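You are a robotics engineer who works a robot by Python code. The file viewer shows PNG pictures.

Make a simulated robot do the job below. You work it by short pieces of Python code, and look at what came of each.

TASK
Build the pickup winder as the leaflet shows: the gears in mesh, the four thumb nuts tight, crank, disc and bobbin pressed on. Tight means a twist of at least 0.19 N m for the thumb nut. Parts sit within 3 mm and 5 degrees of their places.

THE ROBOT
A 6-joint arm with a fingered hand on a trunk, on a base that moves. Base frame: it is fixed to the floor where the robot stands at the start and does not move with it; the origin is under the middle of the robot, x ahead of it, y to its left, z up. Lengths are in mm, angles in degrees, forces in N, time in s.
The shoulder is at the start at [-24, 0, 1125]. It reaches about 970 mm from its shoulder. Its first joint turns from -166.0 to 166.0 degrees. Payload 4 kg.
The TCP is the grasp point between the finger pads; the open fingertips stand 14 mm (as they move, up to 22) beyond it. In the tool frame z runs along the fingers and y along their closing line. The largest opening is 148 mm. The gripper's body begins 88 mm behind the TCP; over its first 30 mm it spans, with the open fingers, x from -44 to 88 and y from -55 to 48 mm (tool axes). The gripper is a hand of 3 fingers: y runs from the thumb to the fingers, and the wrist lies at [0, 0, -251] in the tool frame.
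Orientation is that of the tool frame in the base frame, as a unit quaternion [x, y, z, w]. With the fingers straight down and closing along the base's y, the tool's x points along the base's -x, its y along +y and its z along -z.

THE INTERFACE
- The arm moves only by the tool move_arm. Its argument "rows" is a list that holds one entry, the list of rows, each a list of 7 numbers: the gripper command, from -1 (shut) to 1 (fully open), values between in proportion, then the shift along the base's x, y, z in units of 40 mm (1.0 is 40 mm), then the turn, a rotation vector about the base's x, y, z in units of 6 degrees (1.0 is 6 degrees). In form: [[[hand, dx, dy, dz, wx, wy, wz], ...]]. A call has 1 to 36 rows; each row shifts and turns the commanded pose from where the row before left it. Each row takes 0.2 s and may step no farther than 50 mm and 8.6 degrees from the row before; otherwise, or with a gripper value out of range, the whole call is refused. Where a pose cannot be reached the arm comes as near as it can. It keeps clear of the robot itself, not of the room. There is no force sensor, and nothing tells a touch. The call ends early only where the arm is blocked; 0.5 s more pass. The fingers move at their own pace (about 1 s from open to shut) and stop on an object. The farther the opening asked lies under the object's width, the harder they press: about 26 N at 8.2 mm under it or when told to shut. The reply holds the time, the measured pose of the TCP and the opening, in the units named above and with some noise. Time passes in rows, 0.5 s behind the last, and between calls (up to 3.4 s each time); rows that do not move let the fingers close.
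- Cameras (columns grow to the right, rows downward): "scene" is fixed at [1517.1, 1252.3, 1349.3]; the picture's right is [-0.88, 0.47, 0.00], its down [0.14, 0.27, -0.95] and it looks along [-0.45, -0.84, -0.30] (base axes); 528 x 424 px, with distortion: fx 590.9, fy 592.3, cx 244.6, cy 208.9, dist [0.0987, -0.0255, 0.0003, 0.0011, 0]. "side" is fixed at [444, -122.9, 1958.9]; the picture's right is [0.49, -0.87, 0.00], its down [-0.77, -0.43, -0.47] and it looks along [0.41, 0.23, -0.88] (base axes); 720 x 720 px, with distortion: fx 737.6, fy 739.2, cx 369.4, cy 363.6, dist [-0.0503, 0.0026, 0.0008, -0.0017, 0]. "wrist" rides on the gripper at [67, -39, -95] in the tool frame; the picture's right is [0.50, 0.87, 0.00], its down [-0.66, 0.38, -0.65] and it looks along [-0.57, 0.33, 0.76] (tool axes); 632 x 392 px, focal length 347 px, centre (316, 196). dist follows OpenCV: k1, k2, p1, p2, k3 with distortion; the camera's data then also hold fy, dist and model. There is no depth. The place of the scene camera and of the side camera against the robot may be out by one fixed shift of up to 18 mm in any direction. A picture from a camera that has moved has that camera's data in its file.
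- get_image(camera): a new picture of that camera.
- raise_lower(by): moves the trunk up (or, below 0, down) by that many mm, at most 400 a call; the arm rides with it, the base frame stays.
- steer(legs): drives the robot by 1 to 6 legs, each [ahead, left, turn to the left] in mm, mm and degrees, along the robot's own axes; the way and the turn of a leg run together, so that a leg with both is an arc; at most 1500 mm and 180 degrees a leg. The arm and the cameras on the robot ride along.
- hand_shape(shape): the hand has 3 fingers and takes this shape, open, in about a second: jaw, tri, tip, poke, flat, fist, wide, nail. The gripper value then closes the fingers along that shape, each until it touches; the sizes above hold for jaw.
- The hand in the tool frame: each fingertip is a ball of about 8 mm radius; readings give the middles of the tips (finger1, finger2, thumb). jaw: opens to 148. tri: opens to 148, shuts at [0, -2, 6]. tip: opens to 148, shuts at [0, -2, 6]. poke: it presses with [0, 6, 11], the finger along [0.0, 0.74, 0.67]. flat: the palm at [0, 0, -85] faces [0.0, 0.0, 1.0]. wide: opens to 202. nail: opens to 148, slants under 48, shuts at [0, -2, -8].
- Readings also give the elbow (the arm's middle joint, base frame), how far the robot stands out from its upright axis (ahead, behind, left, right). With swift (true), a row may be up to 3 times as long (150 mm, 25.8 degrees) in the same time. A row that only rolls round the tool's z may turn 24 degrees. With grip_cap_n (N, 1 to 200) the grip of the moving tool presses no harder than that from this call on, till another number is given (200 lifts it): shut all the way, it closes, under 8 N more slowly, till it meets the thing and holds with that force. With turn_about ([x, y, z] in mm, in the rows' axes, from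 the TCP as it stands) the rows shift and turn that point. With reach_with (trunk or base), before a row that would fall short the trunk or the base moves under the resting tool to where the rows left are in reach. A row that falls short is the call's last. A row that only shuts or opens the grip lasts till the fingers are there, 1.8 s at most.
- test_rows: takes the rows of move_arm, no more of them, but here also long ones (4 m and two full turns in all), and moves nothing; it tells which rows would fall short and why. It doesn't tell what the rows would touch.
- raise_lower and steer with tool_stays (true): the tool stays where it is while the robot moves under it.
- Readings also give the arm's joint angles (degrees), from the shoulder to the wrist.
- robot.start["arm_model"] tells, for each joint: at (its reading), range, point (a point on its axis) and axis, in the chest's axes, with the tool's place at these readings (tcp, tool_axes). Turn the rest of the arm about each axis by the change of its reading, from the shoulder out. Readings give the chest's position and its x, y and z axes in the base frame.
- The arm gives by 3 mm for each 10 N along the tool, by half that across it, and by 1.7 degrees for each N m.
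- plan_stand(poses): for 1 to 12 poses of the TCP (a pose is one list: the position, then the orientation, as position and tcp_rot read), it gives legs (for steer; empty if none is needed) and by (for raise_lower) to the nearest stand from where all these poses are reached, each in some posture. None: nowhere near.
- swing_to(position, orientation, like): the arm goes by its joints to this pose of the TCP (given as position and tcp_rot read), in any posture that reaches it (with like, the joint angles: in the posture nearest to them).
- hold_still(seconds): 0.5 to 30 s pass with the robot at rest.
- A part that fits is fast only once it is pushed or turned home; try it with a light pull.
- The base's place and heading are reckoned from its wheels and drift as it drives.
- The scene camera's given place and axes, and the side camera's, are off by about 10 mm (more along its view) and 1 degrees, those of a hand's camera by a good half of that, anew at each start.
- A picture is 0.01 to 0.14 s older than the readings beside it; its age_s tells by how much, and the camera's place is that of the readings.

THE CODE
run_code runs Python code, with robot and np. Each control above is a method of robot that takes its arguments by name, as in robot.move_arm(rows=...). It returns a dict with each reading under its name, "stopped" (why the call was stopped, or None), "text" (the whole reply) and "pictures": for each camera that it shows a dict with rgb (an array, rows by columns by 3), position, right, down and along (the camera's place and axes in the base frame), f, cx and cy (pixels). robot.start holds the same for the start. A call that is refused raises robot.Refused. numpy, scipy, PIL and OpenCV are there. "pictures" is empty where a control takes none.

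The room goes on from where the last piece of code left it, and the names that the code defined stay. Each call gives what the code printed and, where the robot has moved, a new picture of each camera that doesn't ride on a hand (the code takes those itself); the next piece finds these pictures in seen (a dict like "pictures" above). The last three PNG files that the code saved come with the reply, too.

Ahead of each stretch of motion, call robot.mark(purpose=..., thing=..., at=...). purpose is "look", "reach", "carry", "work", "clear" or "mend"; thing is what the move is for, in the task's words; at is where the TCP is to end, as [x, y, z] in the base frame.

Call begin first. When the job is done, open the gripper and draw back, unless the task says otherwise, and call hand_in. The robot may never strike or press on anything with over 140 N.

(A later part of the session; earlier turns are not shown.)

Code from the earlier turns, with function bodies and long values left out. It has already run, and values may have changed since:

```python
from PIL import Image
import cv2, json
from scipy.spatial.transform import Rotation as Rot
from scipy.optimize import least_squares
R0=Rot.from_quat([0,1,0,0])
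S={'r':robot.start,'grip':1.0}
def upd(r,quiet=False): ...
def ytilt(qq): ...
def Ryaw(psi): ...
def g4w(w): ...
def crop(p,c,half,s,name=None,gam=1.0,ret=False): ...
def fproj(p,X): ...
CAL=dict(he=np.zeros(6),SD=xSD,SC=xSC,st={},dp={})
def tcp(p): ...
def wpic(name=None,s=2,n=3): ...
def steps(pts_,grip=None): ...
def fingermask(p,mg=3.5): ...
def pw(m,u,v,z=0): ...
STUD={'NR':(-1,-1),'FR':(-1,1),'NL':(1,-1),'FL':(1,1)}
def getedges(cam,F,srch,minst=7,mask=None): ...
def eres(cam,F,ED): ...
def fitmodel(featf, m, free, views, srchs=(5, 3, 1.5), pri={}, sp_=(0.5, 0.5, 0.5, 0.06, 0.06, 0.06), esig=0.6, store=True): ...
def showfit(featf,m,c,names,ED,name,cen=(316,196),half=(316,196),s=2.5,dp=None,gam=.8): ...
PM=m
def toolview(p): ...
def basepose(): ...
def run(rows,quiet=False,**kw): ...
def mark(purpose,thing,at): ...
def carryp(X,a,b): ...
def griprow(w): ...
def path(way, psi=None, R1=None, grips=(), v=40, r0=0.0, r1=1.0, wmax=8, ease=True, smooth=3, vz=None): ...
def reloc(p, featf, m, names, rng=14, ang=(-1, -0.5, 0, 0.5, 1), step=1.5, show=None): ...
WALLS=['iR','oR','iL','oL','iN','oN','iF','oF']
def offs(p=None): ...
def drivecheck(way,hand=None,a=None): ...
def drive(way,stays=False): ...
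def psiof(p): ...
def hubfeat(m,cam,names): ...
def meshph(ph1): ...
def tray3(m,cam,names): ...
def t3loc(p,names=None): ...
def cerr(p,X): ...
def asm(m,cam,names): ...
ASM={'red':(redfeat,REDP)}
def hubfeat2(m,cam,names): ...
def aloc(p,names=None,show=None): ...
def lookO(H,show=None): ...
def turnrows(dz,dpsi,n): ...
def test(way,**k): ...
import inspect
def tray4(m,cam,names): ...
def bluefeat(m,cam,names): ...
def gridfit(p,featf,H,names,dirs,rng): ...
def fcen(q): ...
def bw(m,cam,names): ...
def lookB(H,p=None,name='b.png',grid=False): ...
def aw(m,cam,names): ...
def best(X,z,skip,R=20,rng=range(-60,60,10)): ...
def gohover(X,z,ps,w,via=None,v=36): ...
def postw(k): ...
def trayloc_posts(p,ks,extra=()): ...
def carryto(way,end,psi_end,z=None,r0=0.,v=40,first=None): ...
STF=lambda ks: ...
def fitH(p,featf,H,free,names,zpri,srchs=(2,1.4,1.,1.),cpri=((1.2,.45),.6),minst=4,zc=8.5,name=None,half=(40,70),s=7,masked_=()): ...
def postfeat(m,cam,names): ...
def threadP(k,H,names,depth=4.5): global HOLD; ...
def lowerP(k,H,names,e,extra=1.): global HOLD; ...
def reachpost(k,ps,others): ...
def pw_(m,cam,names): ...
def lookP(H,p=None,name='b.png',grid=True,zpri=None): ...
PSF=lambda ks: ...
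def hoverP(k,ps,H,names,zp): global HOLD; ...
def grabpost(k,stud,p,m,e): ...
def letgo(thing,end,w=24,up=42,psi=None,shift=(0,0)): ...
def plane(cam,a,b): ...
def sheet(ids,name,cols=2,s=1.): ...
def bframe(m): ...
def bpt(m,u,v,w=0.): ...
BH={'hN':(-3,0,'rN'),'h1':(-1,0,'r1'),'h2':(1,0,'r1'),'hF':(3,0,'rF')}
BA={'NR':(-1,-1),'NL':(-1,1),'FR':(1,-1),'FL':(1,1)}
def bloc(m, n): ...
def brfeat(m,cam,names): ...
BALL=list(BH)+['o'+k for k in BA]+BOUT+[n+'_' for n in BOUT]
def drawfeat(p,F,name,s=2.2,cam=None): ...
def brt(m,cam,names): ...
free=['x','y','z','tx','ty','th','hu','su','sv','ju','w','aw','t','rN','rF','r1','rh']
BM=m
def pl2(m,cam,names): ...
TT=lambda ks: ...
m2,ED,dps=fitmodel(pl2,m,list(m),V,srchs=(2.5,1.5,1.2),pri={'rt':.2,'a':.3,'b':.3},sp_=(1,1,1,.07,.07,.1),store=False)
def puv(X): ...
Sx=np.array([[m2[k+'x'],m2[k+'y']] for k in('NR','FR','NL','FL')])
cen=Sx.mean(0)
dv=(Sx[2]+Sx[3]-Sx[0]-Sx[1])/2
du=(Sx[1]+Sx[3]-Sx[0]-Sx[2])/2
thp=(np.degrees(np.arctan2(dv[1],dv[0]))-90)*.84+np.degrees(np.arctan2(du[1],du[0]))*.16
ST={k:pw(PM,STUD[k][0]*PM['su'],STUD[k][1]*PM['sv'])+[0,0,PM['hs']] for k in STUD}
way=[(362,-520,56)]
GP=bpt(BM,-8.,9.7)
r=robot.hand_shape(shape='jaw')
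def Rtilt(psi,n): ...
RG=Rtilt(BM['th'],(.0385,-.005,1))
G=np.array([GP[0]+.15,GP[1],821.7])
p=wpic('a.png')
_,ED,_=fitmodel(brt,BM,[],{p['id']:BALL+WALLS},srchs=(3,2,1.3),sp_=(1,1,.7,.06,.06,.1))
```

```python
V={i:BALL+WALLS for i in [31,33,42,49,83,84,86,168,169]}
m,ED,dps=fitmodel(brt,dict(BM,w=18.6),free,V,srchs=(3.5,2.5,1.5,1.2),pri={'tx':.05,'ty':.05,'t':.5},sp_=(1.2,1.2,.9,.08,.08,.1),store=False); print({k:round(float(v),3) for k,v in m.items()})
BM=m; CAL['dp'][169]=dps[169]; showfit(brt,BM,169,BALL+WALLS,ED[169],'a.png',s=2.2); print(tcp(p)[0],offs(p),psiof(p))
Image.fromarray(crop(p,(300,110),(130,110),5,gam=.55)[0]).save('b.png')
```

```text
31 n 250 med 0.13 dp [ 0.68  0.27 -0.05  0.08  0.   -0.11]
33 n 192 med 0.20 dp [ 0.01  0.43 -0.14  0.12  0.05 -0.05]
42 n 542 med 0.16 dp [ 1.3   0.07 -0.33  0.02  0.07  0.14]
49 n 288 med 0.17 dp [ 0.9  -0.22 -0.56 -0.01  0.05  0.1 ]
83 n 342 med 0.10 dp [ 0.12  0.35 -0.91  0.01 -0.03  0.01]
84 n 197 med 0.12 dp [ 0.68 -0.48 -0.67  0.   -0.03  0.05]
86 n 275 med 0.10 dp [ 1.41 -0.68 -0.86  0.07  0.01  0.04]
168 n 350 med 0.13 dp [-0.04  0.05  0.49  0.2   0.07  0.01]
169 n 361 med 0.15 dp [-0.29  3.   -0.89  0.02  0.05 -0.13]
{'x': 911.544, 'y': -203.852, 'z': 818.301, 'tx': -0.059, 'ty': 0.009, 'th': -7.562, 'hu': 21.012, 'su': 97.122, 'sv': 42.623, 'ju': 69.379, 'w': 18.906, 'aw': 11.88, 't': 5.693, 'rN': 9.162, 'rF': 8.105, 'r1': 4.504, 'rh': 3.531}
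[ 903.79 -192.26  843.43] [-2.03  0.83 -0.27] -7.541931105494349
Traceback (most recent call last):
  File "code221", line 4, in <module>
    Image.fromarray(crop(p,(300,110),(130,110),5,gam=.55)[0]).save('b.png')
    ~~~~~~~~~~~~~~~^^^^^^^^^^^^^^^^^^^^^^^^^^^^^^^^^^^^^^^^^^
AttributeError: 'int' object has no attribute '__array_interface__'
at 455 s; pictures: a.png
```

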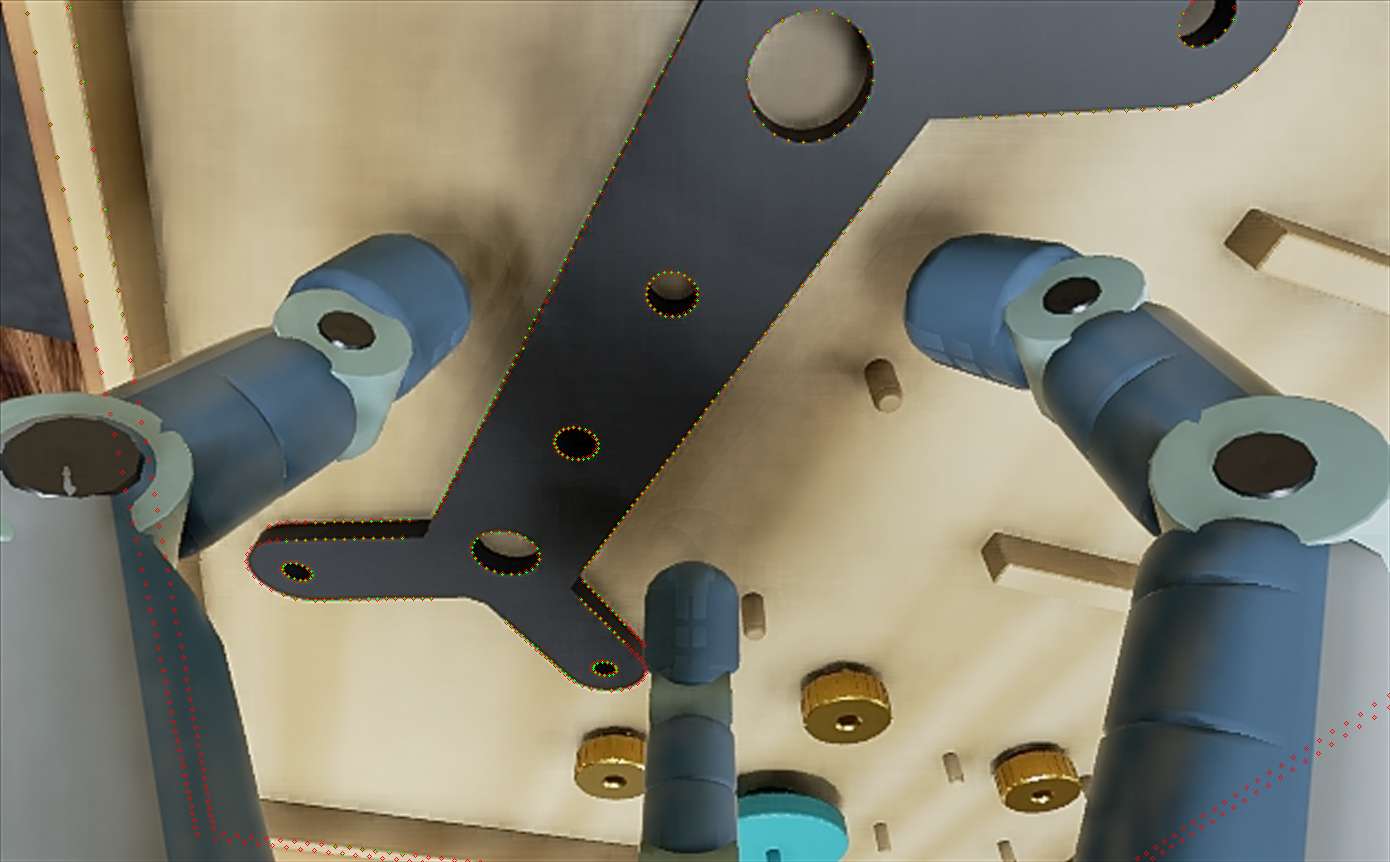

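```python
GP=bpt(BM,-8.,9.7); G=np.array([GP[0]+.15,GP[1],821.8]); t=tcp(p)[0]; g=S['cp']+(G-t)*[.8,.8,1]
run(path([[g[0]+.4,g[1],g[2]+12],g],v=9,smooth=1))
p=wpic()
def brloc(p,show='a.png'):
    CAL['dp'][p['id']]=CAL['dp'][p['id']-1].copy()
    _,ED,_=fitmodel(brt,BM,[],{p['id']:BALL+WALLS},srchs=(4,3,2,1.3),sp_=(2.5,2.5,1,.07,.07,.15)); showfit(brt,BM,p['id'],BALL+WALLS,ED[p['id']],show,s=2.2); t,Rt=tcp(p); print(t,offs(p),psiof(p))
    c,R=bframe(BM); ft=t+np.array(p['r']['fingertips'])@Rt.T; print('tips in bridge frame (u,v,over mid-thickness)',((ft-c)@R+[0,0,BM['t']/2]).round(1).tolist(),'tip z',ft[:,2].round(1))
brloc(p)
```

```text
t 455.8 pos [922.5, -225.0, 822.9] yaw/tilt [-10.44   0.42   2.03] w 79.6 j [24.3, 57.7, 0.0, 62.6, 5.5, 54.5, -52.5] base [380.0, -531.2, 54.7]  
pic 170 tcp [ 905.24 -195.66  822.13] cmd [ 906.83 -193.83  822.07]
170 n 302 med 0.17 dp [-0.25  2.68  0.25  0.01  0.05 -0.13]
[ 904.84 -193.15  822.33] [-1.99  0.68  0.26] -7.51677296602027
tips in bridge frame (u,v,over mid-thickness) [[-50.5, 33.5, -0.2], [33.2, 34.0, 1.1], [-8.0, -37.5, 0.1]] tip z [818.3 814.6 816. ]
at 456 s; pictures: scene, side, a.png
```

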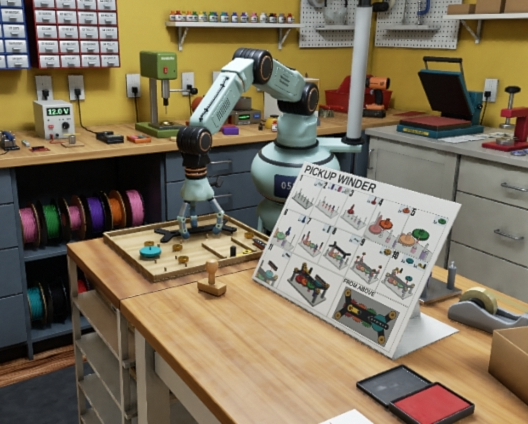

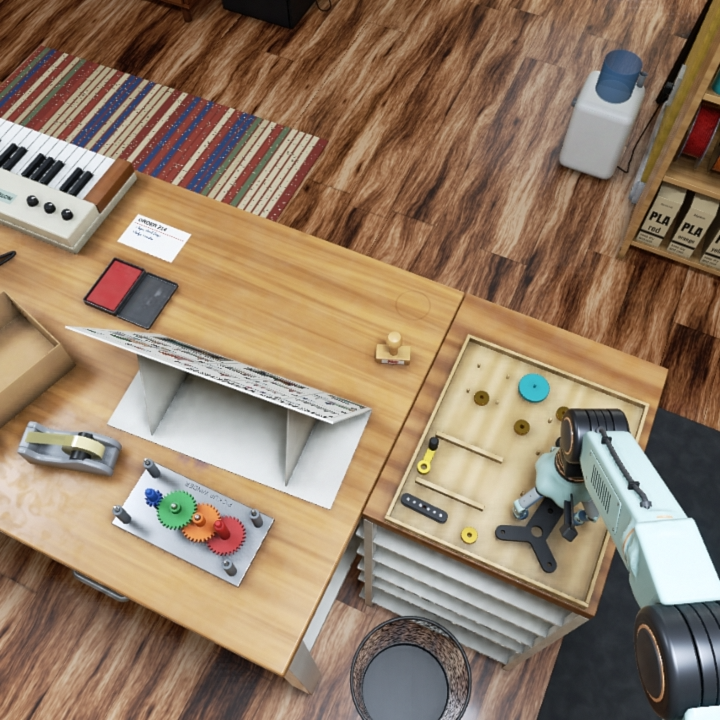

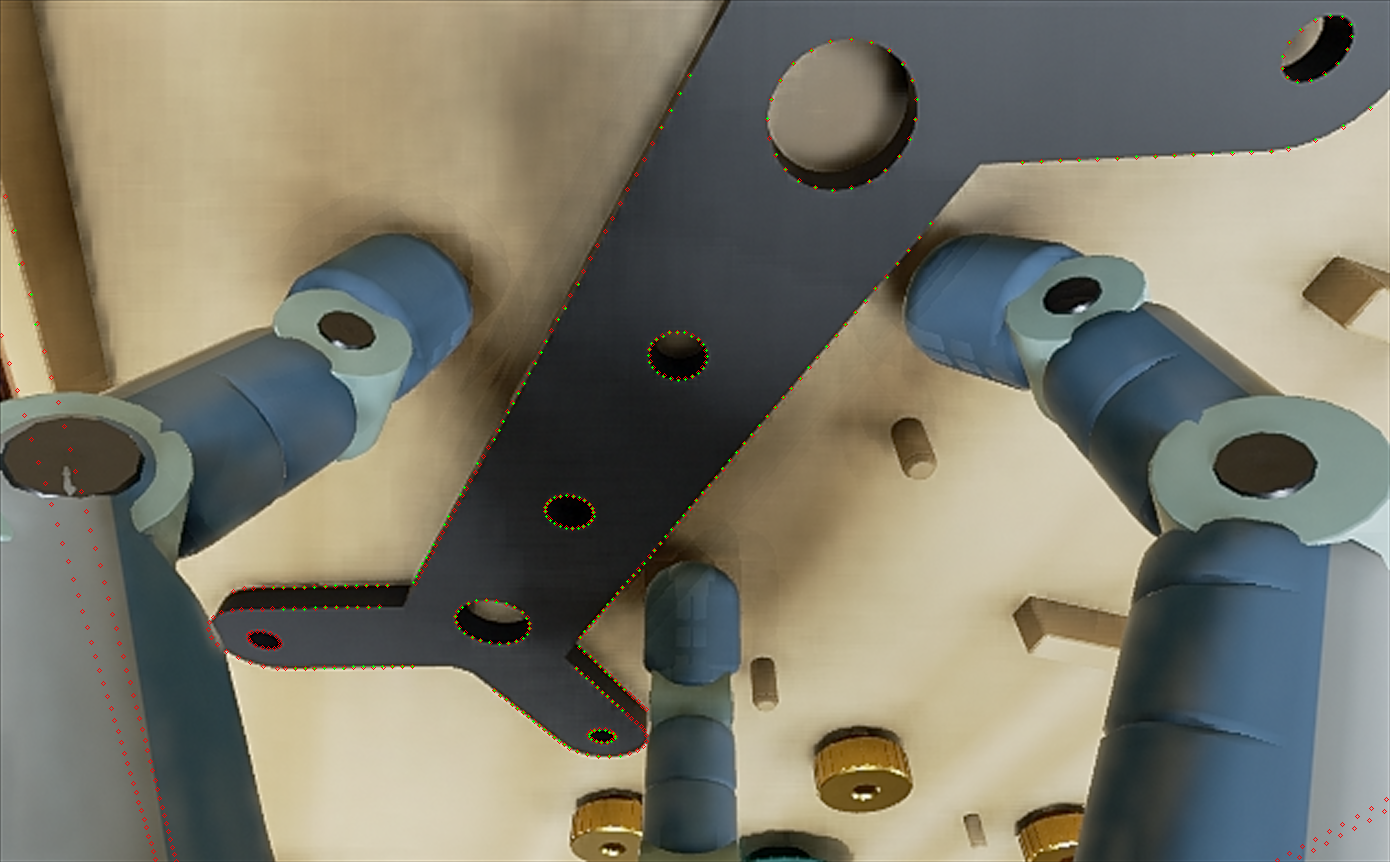

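```python
def toheldB(m,p):
    t,Rt=tcp(p); D=np.diag([-1.,1,-1]); c,R=bframe(m); c2=D@Rt.T@(c-t); R2=D@Rt.T@R; n=R2[:,2]
    return dict(m,x=c2[0],y=c2[1],z=c2[2],tx=-n[0]/n[2],ty=-n[1]/n[2],th=np.degrees(np.arctan2(R2[1,0],R2[0,0])),held=1)
def fromheldB(m,p):
    t,Rt=tcp(p); D=np.diag([-1.,1,-1]); c,R=bframe(m); c2=t+Rt@D@c; R2=Rt@D@R; n=R2[:,2]
    return dict(m,x=c2[0],y=c2[1],z=c2[2],tx=-n[0]/n[2],ty=-n[1]/n[2],th=np.degrees(np.arctan2(R2[1,0],R2[0,0])),held=0)
BF=['x','y','z','tx','ty','th']
def lookBr(H,p=None,name='a.png',srchs=(5,3,2,1.3),names=None):
    p=p or wpic(); cam=toolview(p); m=dict(H); names=names or BALL; mk=fingermask(p)
    for sr in srchs:
        ED=getedges(cam,brfeat(m,cam,names),sr,5,mk)
        def f(x):
            mm=dict(m); mm.update(zip(BF,x)); e=eres(cam,brfeat(mm,cam,names),ED)/.35
            return np.r_[np.sign(e)*np.sqrt(np.log1p(e*e)),(mm['z']-H['z'])/2]
        m.update(zip(BF,least_squares(f,[m[k] for k in BF],x_scale=[1,1,1,.01,.01,.5]).x))
    e=eres(cam,brfeat(m,cam,names),ED); print('held',{k:round(float(m[k]),3) for k in BF},'n',len(e),'med %.2f'%np.median(np.abs(e)))
    if name: drawfeat(p,brfeat(m,cam,names),name,cam=cam)
    return p,m
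HBr0=toheldB(BM,p); print({k:round(float(HBr0[k]),3) for k in BF})
run([[-1.,0,0,-.3/40,0,0,0]]+griprow(None),grip_cap_n=15)
p,HBr=lookBr(HBr0,srchs=(8,6,4,2,1.3)); print(p['r']['fingertips'])
```

```text
{'x': 8.191, 'y': -9.736, 'z': -3.716, 'tx': -0.023, 'ty': 0.0, 'th': -0.046}
t 457.7 pos [923.3, -225.6, 820.2] yaw/tilt [-10.33   0.52   1.91] w 46.6 j [24.3, 57.9, 0.0, 62.3, 5.4, 54.4, -52.5] base [379.9, -531.2, 54.7]  
pic 171 tcp [ 906.94 -195.43  820.71] cmd [ 906.83 -193.83  821.77]
held {'x': 7.578, 'y': -8.826, 'z': -1.36, 'tx': -0.006, 'ty': 0.055, 'th': 0.007} n 238 med 0.18
[[18.6, 16.2, 3.2], [-19.5, 16.4, 2.8], [0.0, -33.1, 5.2]]
at 458 s; pictures: scene, side, a.png
```

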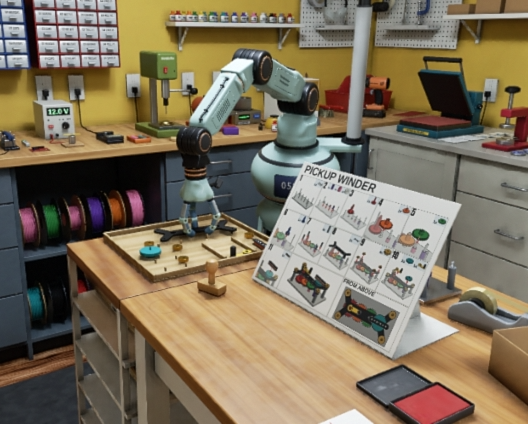

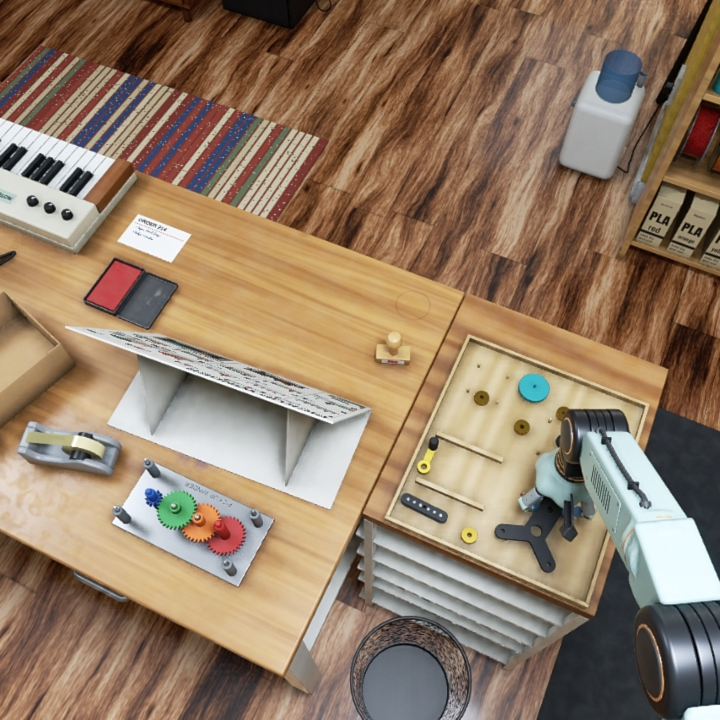

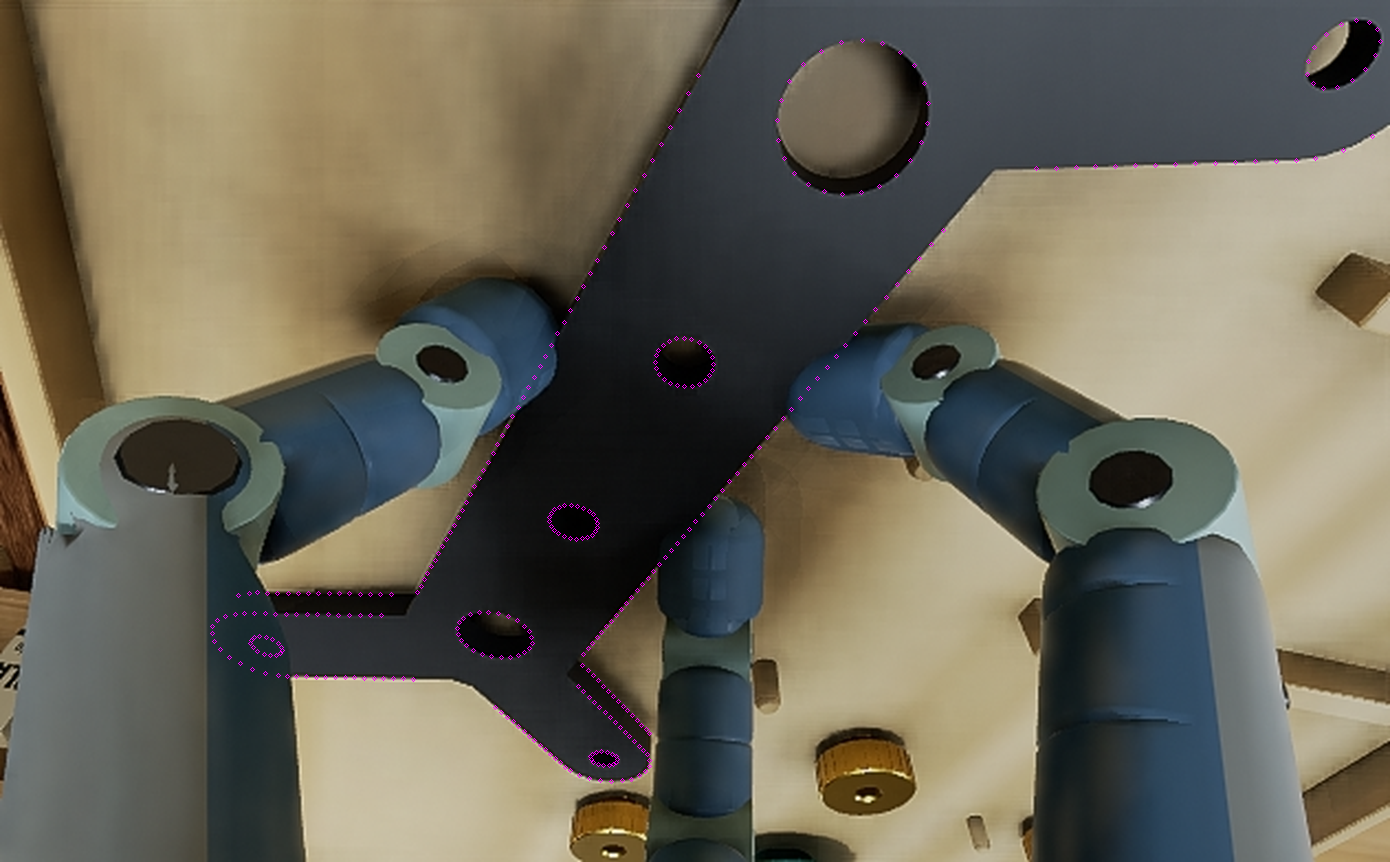

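```python
mark('carry','bridge',[PM['x'],PM['y'],866])
c=S['cp'].copy(); run(steps([c+[0,0,d] for d in(3,9,18,30,42,50)]))
p,HBr=lookBr(HBr); print(p['r']['fingertips'])
```

```text
t 459.4 pos [922.7, -225.2, 869.7] yaw/tilt [-10.33   0.52   1.91] w 44.1 j [24.6, 53.1, 0.0, 63.2, 5.3, 58.3, -52.4] base [379.9, -531.2, 54.7]  
pic 172 tcp [ 906.65 -195.59  870.54] cmd [ 906.83 -193.83  871.77]
held {'x': 7.789, 'y': -9.464, 'z': -1.518, 'tx': -0.015, 'ty': 0.079, 'th': -0.306} n 234 med 0.21
[[15.7, 14.9, 3.3], [-16.2, 15.0, 2.8], [0.0, -33.1, 5.2]]
at 459 s; pictures: scene, side, a.png
```

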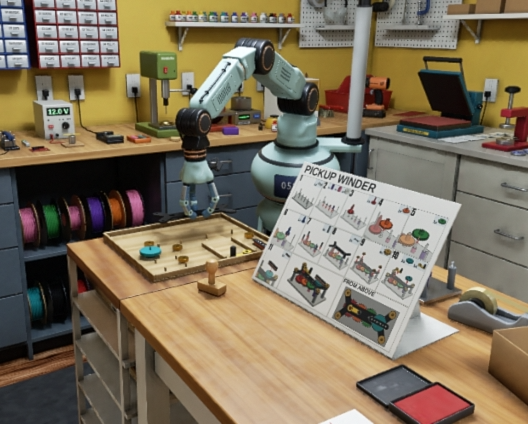

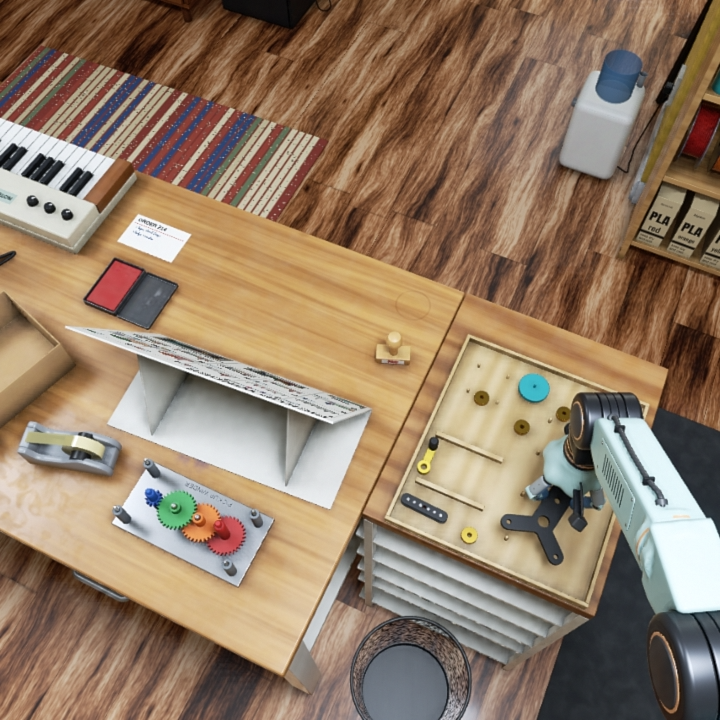

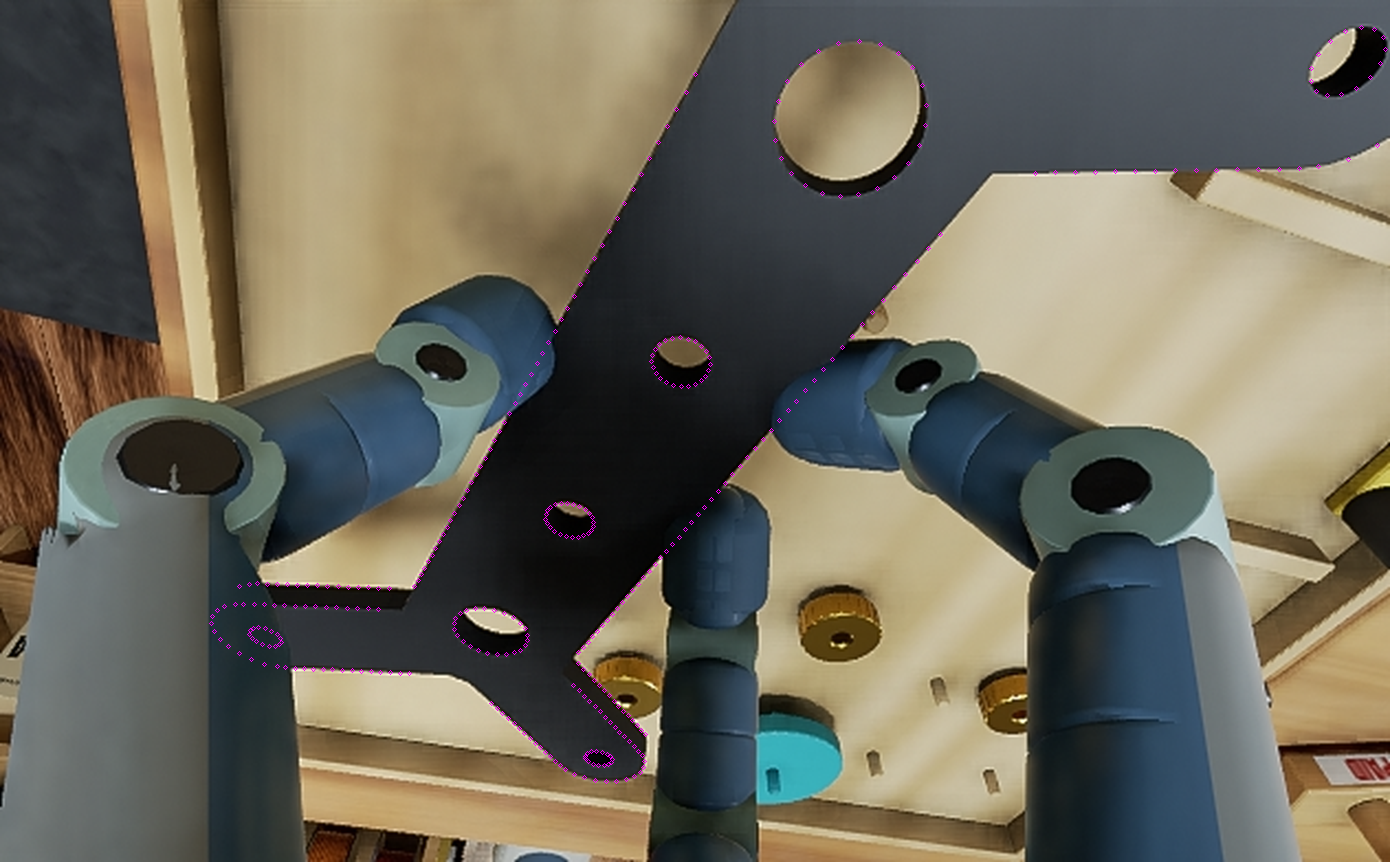

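```python
AL=90+PM['th']
def aimB(p,H,c,th,n=(0,0)):
    t,Rt=tcp(p); ch,Rh_=bframe(H); _,Rd_=bframe(dict(x=0,y=0,z=0,tx=n[0],ty=n[1],th=th)); Rh=Rot.from_matrix(Rd_@Rh_.T)
    return S['cp']+(np.array(c)-Rh.apply(ch))-t,Rh*R0*Rot.from_matrix(Rt).inv()*S['cR']
way=[(232,-210,57)]; b=basepose(); hand=carryp(np.array([562,275,938.]),np.array(way[-1],float),b); print(hand); drivecheck(way,hand=hand)
_,R1=aimB(p,HBr,hand,AL+b[2]-way[-1][2]); print(ytilt(R1.as_quat())); test([[S['cp'][0]-30,S['cp'][1]+15,925],hand],R1=R1)
run(path([[S['cp'][0]-25,S['cp'][1]+14,928],hand],R1=R1,v=30,r0=.08,wmax=7.5))
p,HBr=lookBr(HBr,srchs=(8,6,4,2,1.3)); print(p['r']['fingertips'])
```

```text
[704.61 -40.56 938.  ]
legs [[189.0, 297.0, -1.0]] box gaps bin/cart/table [[-73, 61, 94]] round cart 449 | hand-leaflet 120 hand ends [562. 275. 938.] min y -529
[95.42  0.97 -4.59]
every row is in reach
fingertips at the last pose, as now bent (base frame): [[715.0, -77.0, 934.0], [714.0, -45.0, 934.0], [762.0, -59.0, 935.0]]
t 463.8 pos [728.0, -61.1, 936.9] yaw/tilt [92.51  0.98 -4.27] w 43.9 j [-0.6, 38.3, 0.0, 80.0, -4.0, 50.9, -124.9] base [379.9, -531.2, 54.7]  
pic 173 tcp [702.84 -41.65 936.33] cmd [704.61 -40.56 938.  ]
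held {'x': 7.804, 'y': -10.131, 'z': -1.679, 'tx': -0.014, 'ty': 0.084, 'th': -0.28} n 239 med 0.19
[[15.5, 13.8, 3.2], [-15.7, 13.2, 2.4], [-0.4, -33.6, 5.7]]
at 464 s; pictures: scene, side, a.png
```

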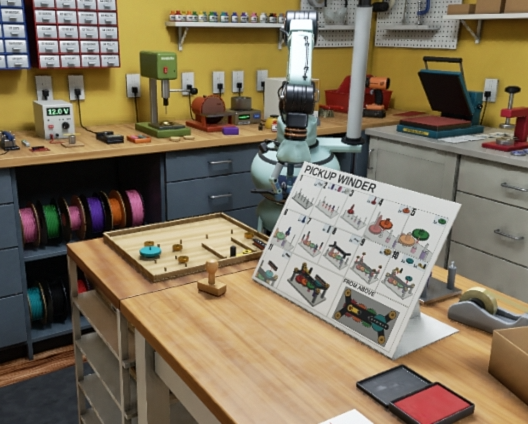

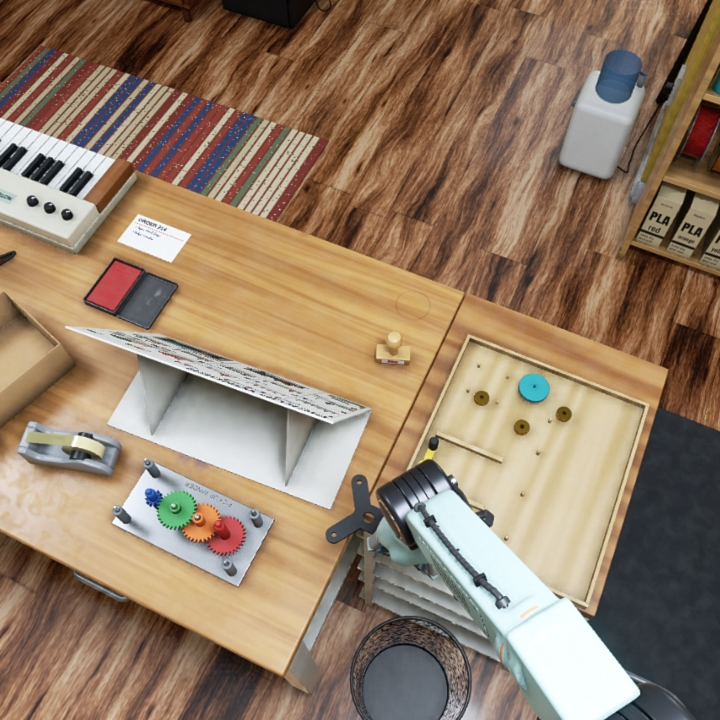

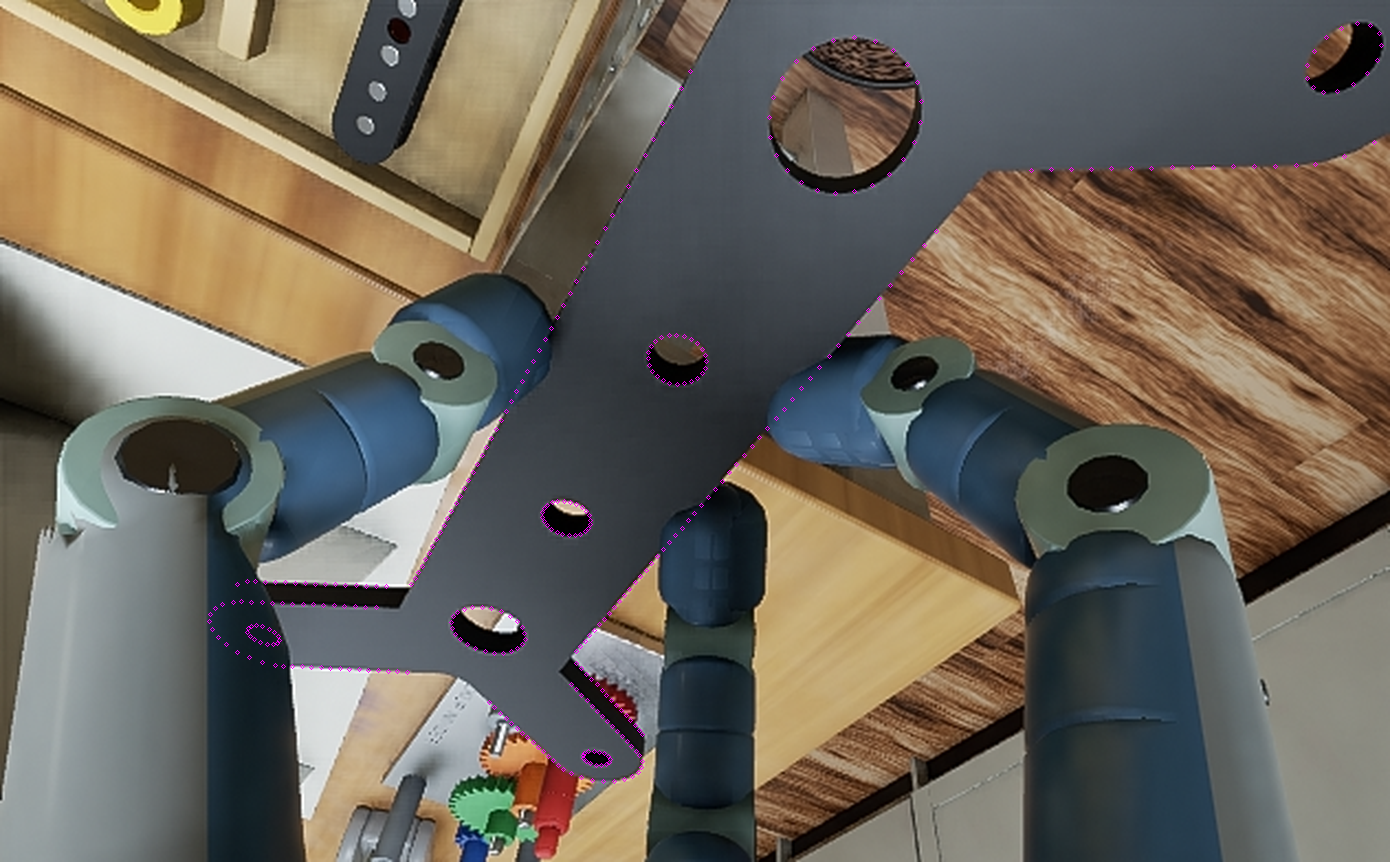

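```python
drive([(222,-210,57)])
p,HBr=lookBr(HBr,srchs=(6,4,2,1.3)); print(p['r']['fingertips'])
```

```text
legs [[183.0, 306.0, -1.0]] box gaps bin/cart/table [[-67, 64, 100]] round cart 450 | hand-leaflet 123 hand ends [552. 275. 938.] min y -529
t 467.2 pos [589.7, 260.5, 937.6] yaw/tilt [91.7   0.87 -4.36] w 44.7 j [-0.5, 38.2, 0.0, 80.1, -4.0, 50.9, -124.9] base [237.5, -206.3, 54.2]  
base [ 221.31 -212.45   57.19] cp [548.7  272.08 937.6 ] psi cmd [94.7   0.91 -4.6 ]
pic 174 tcp [548.68 272.27 937.31] cmd [548.7  272.08 937.6 ]
held {'x': 8.085, 'y': -11.115, 'z': -1.64, 'tx': -0.012, 'ty': 0.087, 'th': -0.874} n 242 med 0.17
[[15.5, 13.8, 3.2], [-16.8, 13.2, 2.4], [-0.4, -33.6, 5.7]]
at 467 s; pictures: scene, side, a.png
```

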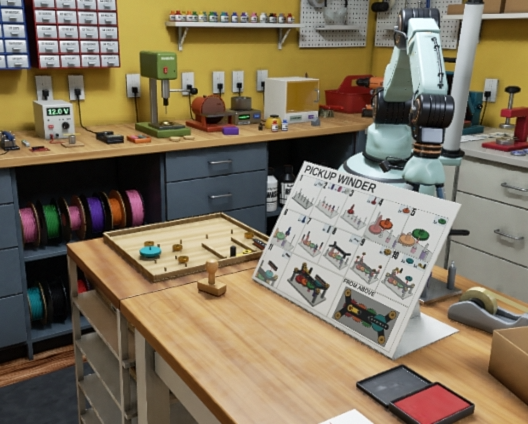

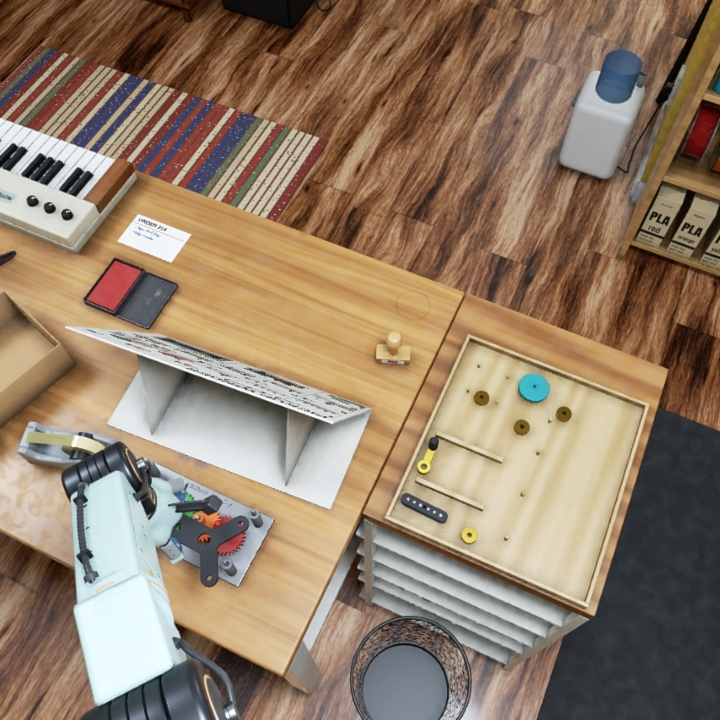

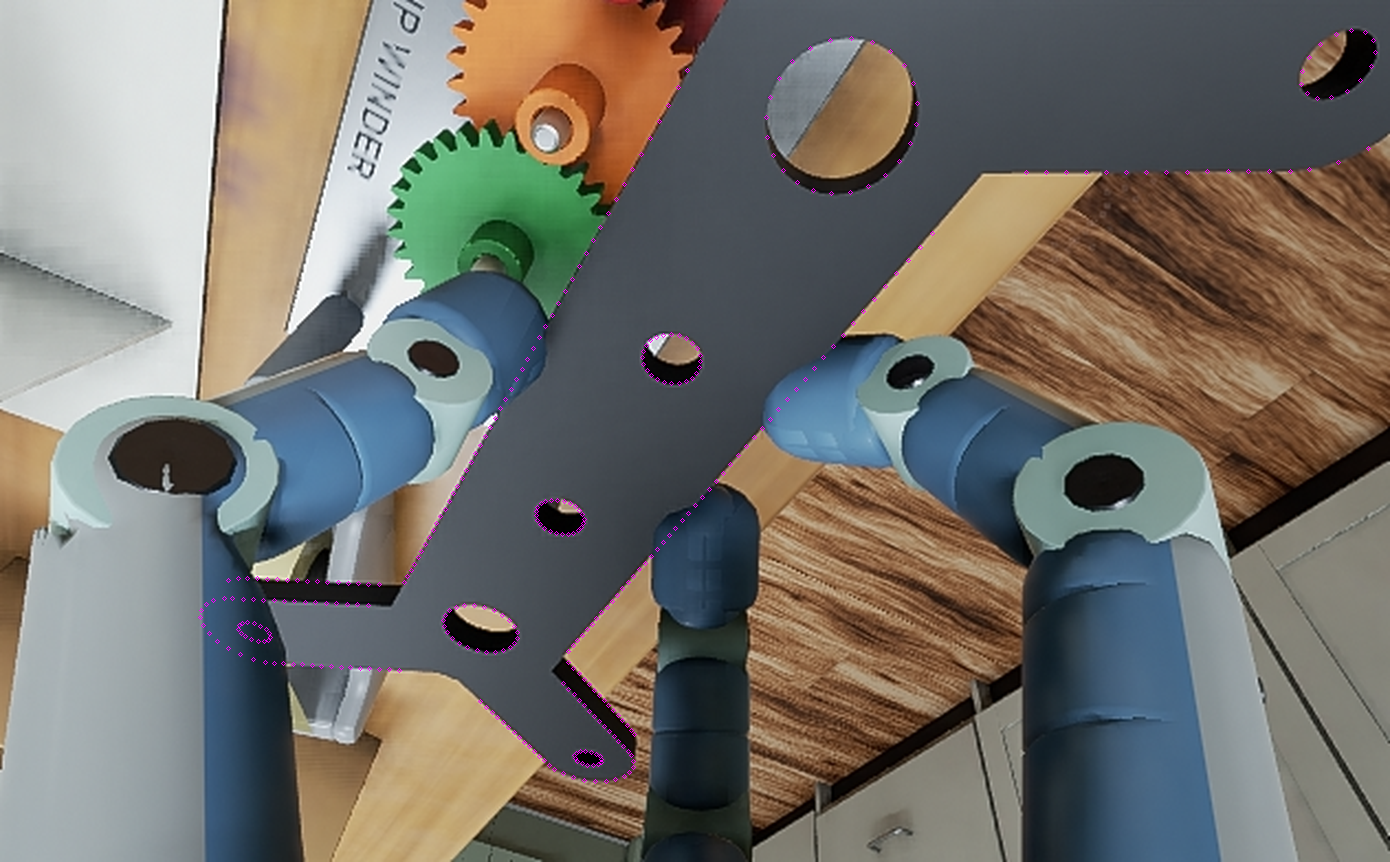

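```python
def brmask(p,H,mg=3):
    fm=fingermask(p).copy(); cam=toolview(p); M=np.zeros((392*4,632*4),np.uint8)
    def px(X):
        d=(X-cam['position'])@cam['along']; X=X[d>15]; return np.clip((fproj(cam,X)+.5)*4,-20000,20000).astype(np.int32)
    a=np.radians(np.arange(0,360,10.)); cu,sv=np.cos(a),np.sin(a)
    def hull(P):
        X=np.vstack([bpt(H,P[:,0],P[:,1],w) for w in(0.,-H['t'])]); q=px(X)
        if len(q)>2: cv2.fillConvexPoly(M,cv2.convexHull(q),1)
    hull(np.array([[u,v] for u in np.linspace(-78,78,9) for v in(-H['w'],H['w'])]))
    for k,(s1,s2) in BA.items(): hull(np.vstack([np.c_[s1*H['su']+H['aw']*cu,s2*H['sv']+H['aw']*sv],np.c_[s1*H['ju']+H['aw']*cu,H['aw']*sv]]))
    for (u,v,r) in [(BH[n][0]*H['hu'],0,H[BH[n][2]]) for n in BH]+[(s1*H['su'],s2*H['sv'],H['rh']) for s1,s2 in BA.values()]:
        hs=[]
        for w in(0.,-H['t']):
            h_=np.zeros_like(M); q=px(bpt(H,u+r*cu,v+r*sv,w))
            if len(q)>2: cv2.fillConvexPoly(h_,cv2.convexHull(q),1)
            hs.append(h_)
        M[(hs[0]&hs[1])>0]=0
    M=cv2.resize(M*255,(632,392),interpolation=cv2.INTER_AREA)>100
    p['fmask']=fm; p['mask']=fm|(cv2.dilate(M.astype(np.uint8),cv2.getStructuringElement(cv2.MORPH_ELLIPSE,(2*mg+1,2*mg+1)))>0)
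brmask(p,HBr)
ASM['or']=(hubfeat,ASM['or'][1]); 
AB=['eN','eF','eL','eR','red.teeth','red.shaft','red.pinfoot','red.top','red.topfar','red.pin','or.teeth','or.foot','or.top','gr.teeth','gr.foot','gr.top','a1t','a2t','bl.teeth','bl.shaft','bl.top']+PSF(['NR','FR','NL','FL'])
AB1=['eN','eF','or.teeth','or.foot','or.top','gr.teeth','gr.foot','gr.top','a1t','pFL.bot','pFL.sides']
reloc(p,asm,{},AB1,rng=12,show='a.png'); S['cp']=tcp(p)[0]
```

```text
174 n 248 med 0.22 dp [ 0.1  -0.89  0.45  0.03 -0.01  0.27]
174 n 243 med 0.21 dp [-0.01  0.    0.45  0.02 -0.   -0.01]
st [-28.35  22.78   2.76] base [ 219.73 -210.36   56.96] tcp [549.03 273.1  937.79] cmd [549.05 272.85 937.6 ]
at 467 s; pictures: a.png
```

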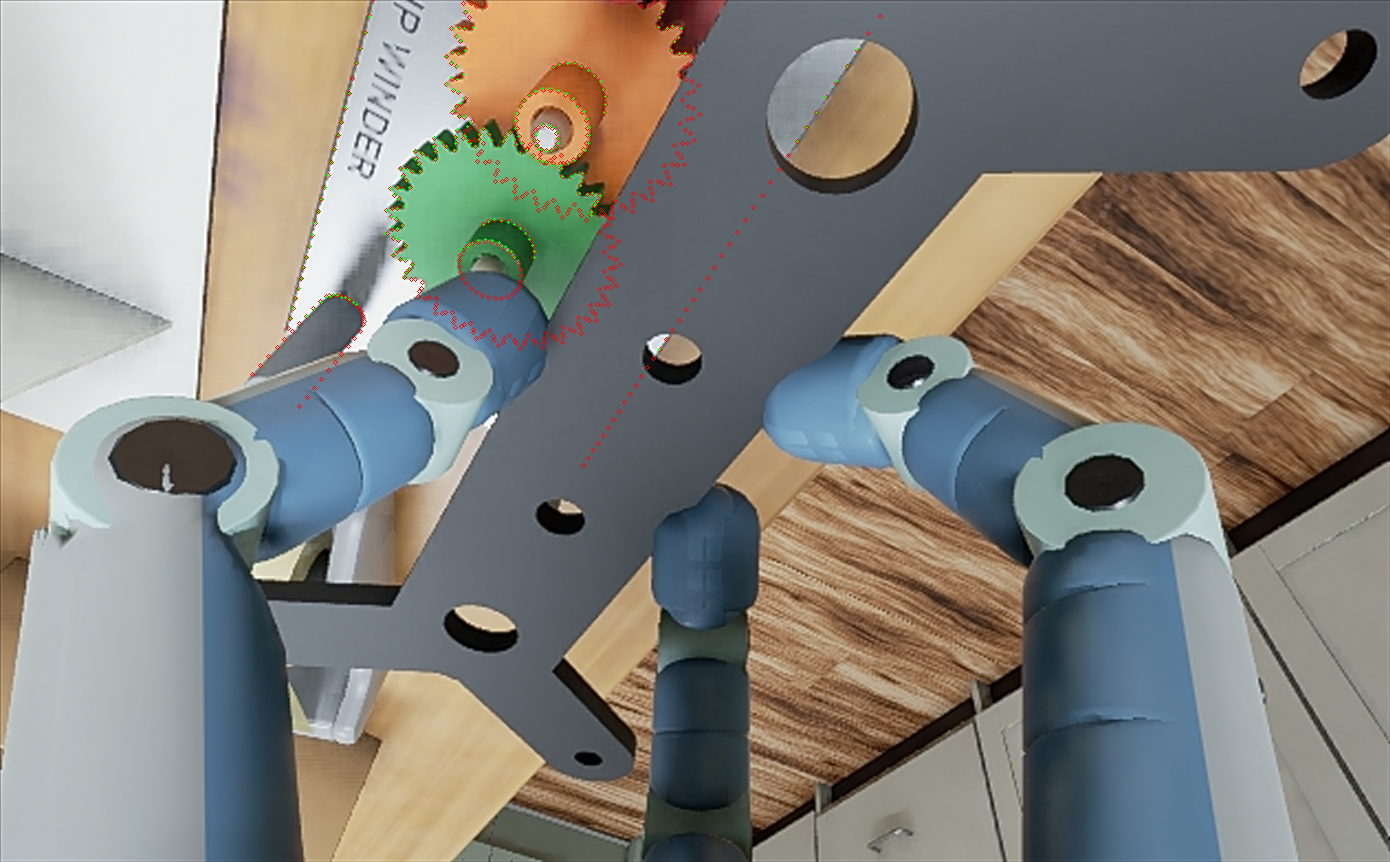

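```python
PC=np.array([PM['x'],PM['y'],0.])
def goB(p,H,zb): return aimB(p,H,PC+[0,0,zb+H['t']],AL)
def stateB(H,names,show='a.png',srchs=(4,3,2,1.3),side=False):
    p,H=lookBr(H,srchs=srchs,name=None); brmask(p,H); CAL['dp'][p['id']]=CAL['dp'].get(p['id']-1,np.zeros(6)).copy()
    _,ED,_=fitmodel(asm,{},[],{p['id']:names},srchs=(3,2,1.3),sp_=(1.2,1.2,.8,.07,.07,.15)); showfit(asm,{},p['id'],names,ED[p['id']],show,s=2.2)
    W=fromheldB(H,p); c=bpt(W,0.,0.,-W['t']); print('bridge bottom centre off',(c-PC).round(2),'yaw off %.2f'%((W['th']-AL+180)%360-180),'slopes deg',np.degrees([W['tx'],W['ty']]).round(2),'offs',offs(p))
    for k,(s1,s2) in {'NR':(-1,1),'FR':(-1,-1),'NL':(1,1),'FL':(1,-1)}.items(): print(k,'hole-stud',(bpt(W,s1*PM['su'],s2*PM['sv'],-W['t'])-ST[k]).round(2),end='; ')
    print(); return p,H,W
cp,R1=goB(p,HBr,898); print(cp,ytilt(R1.as_quat()))
run(path([cp+[-6,-2,18],cp+[0,0,6],cp],R1=R1,v=22))
p,HBr,W=stateB(HBr,AB)
```

```text
[583.32 284.75 904.26] [95.43  0.92 -5.17]
t 468.3 pos [624.0, 272.4, 904.0] yaw/tilt [92.68  1.16 -4.75] w 44.7 j [1.5, 45.1, 0.0, 72.5, -3.7, 51.1, -127.9] base [237.3, -205.9, 54.2]  
pic 175 tcp [582.55 285.99 904.56] cmd [583.32 284.75 904.26]
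held {'x': 8.128, 'y': -11.109, 'z': -1.66, 'tx': -0.013, 'ty': 0.087, 'th': -0.81} n 251 med 0.17
175 n 142 med 0.23 dp [ 0.12  0.51 -0.37 -0.03 -0.02 -0.1 ]
bridge bottom centre off [ -0.52   1.79 897.83] yaw off -0.08 slopes deg [-0.2   0.07] offs [-0.51  1.77 -0.13]
NR hole-stud [-0.66  1.84 21.64]; FR hole-stud [-0.65  1.72 21.35]; NL hole-stud [-0.38  1.87 21.94]; FL hole-stud [-0.37  1.74 21.65];
at 468 s; pictures: scene, side, a.png
```

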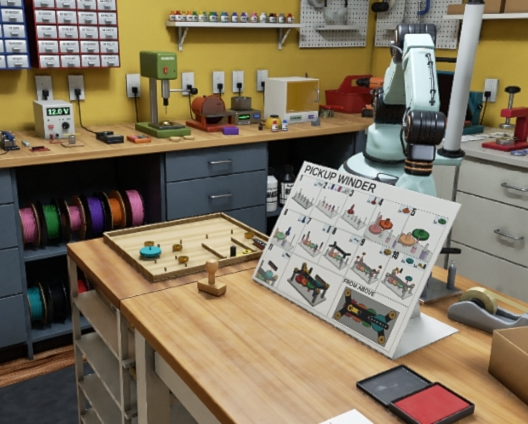

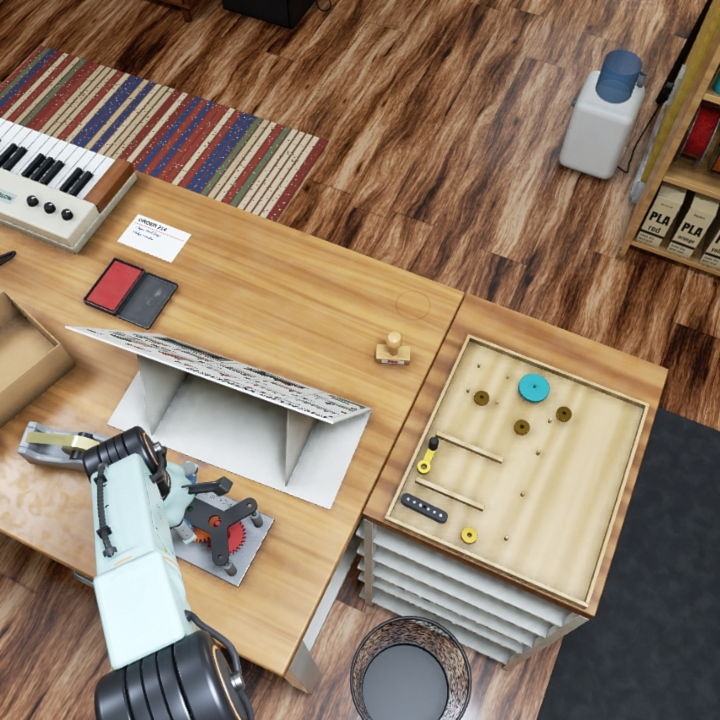

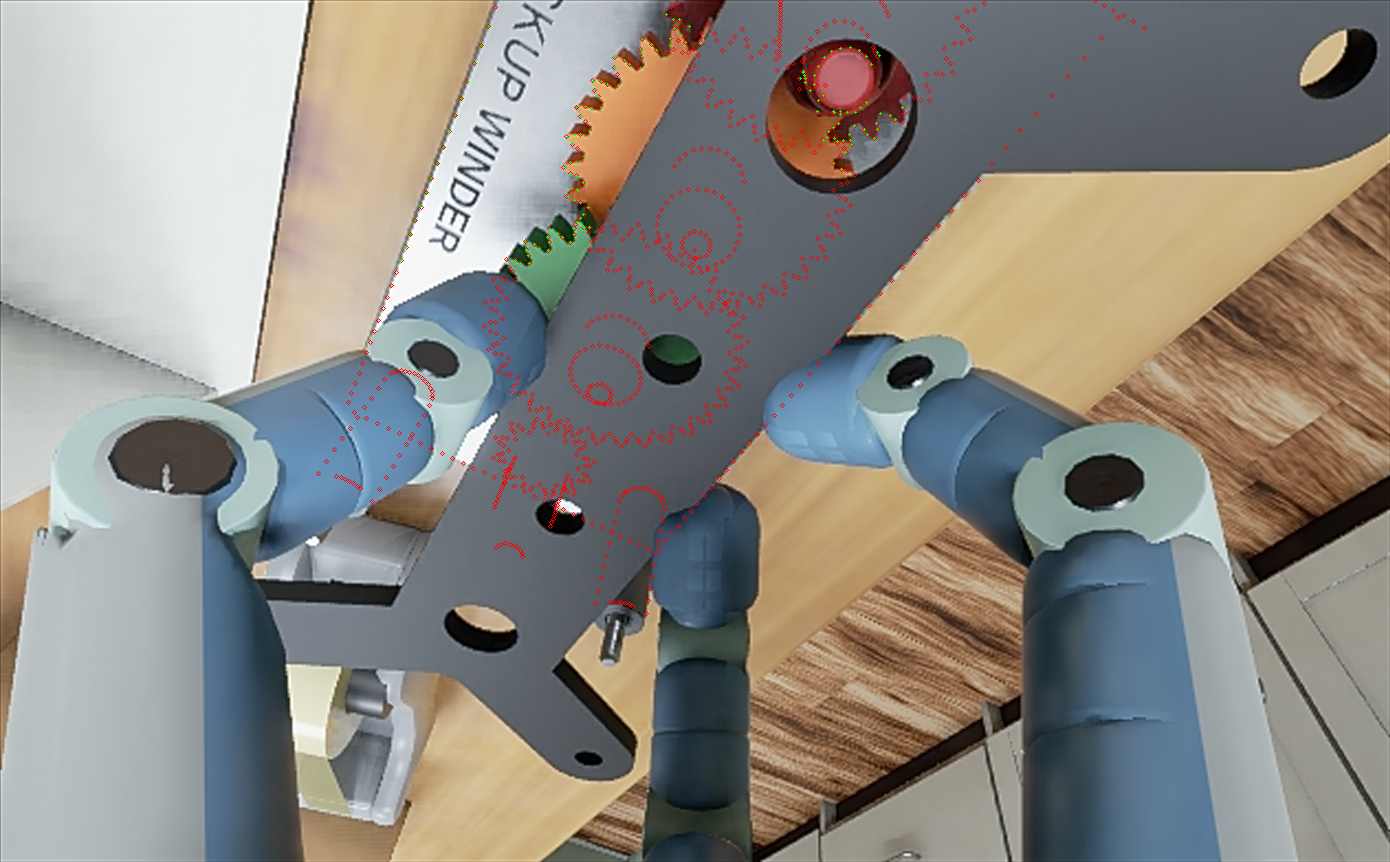

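```python
def moveB(p,H,zb,gain=.7,n=4,rg=.7):
    cp,R1=goB(p,H,zb); d=cp-S['cp']; rv=(R1*S['cR'].inv()).as_rotvec(degrees=True)*rg; c=S['cp'].copy()
    fr=np.linspace(0,1,n+1)[1:]; fr[0]*=.6
    rows=steps([c+[d[0]*gain,d[1]*gain,d[2]*s] for s in fr]); rows[0][4:7]=(rv/6).tolist(); print('shift',(d*[gain,gain,1]).round(2),'turn',rv.round(2)); run(rows)
moveB(p,HBr,885.5)
AB+=['sNLt','sFLt','sNRt']
p,HBr,W=stateB(HBr,AB)
```

```text
shift [  0.36  -1.26 -12.36] turn [-0.05 -0.14  0.06]
t 469.5 pos [624.6, 270.9, 891.7] yaw/tilt [92.6   0.76 -5.17] w 44.5 j [1.4, 46.0, 0.0, 73.1, -4.5, 49.6, -127.3] base [237.4, -205.9, 54.2]  
pic 176 tcp [582.88 284.18 891.24] cmd [583.67 283.49 891.91]
held {'x': 8.076, 'y': -11.102, 'z': -1.699, 'tx': -0.011, 'ty': 0.084, 'th': -0.583} n 250 med 0.15
176 n 140 med 0.27 dp [-0.09  1.    0.1  -0.03 -0.04 -0.11]
bridge bottom centre off [ -0.28   0.4  884.97] yaw off 0.09 slopes deg [ 0.46 -0.04] offs [-0.72  1.71 -0.64]
NR hole-stud [-0.13  0.35  8.57]; FR hole-stud [-0.14  0.48  9.25]; NL hole-stud [-0.43  0.32  8.31]; FL hole-stud [-0.44  0.46  8.99];
at 469 s; pictures: scene, side, a.png
```

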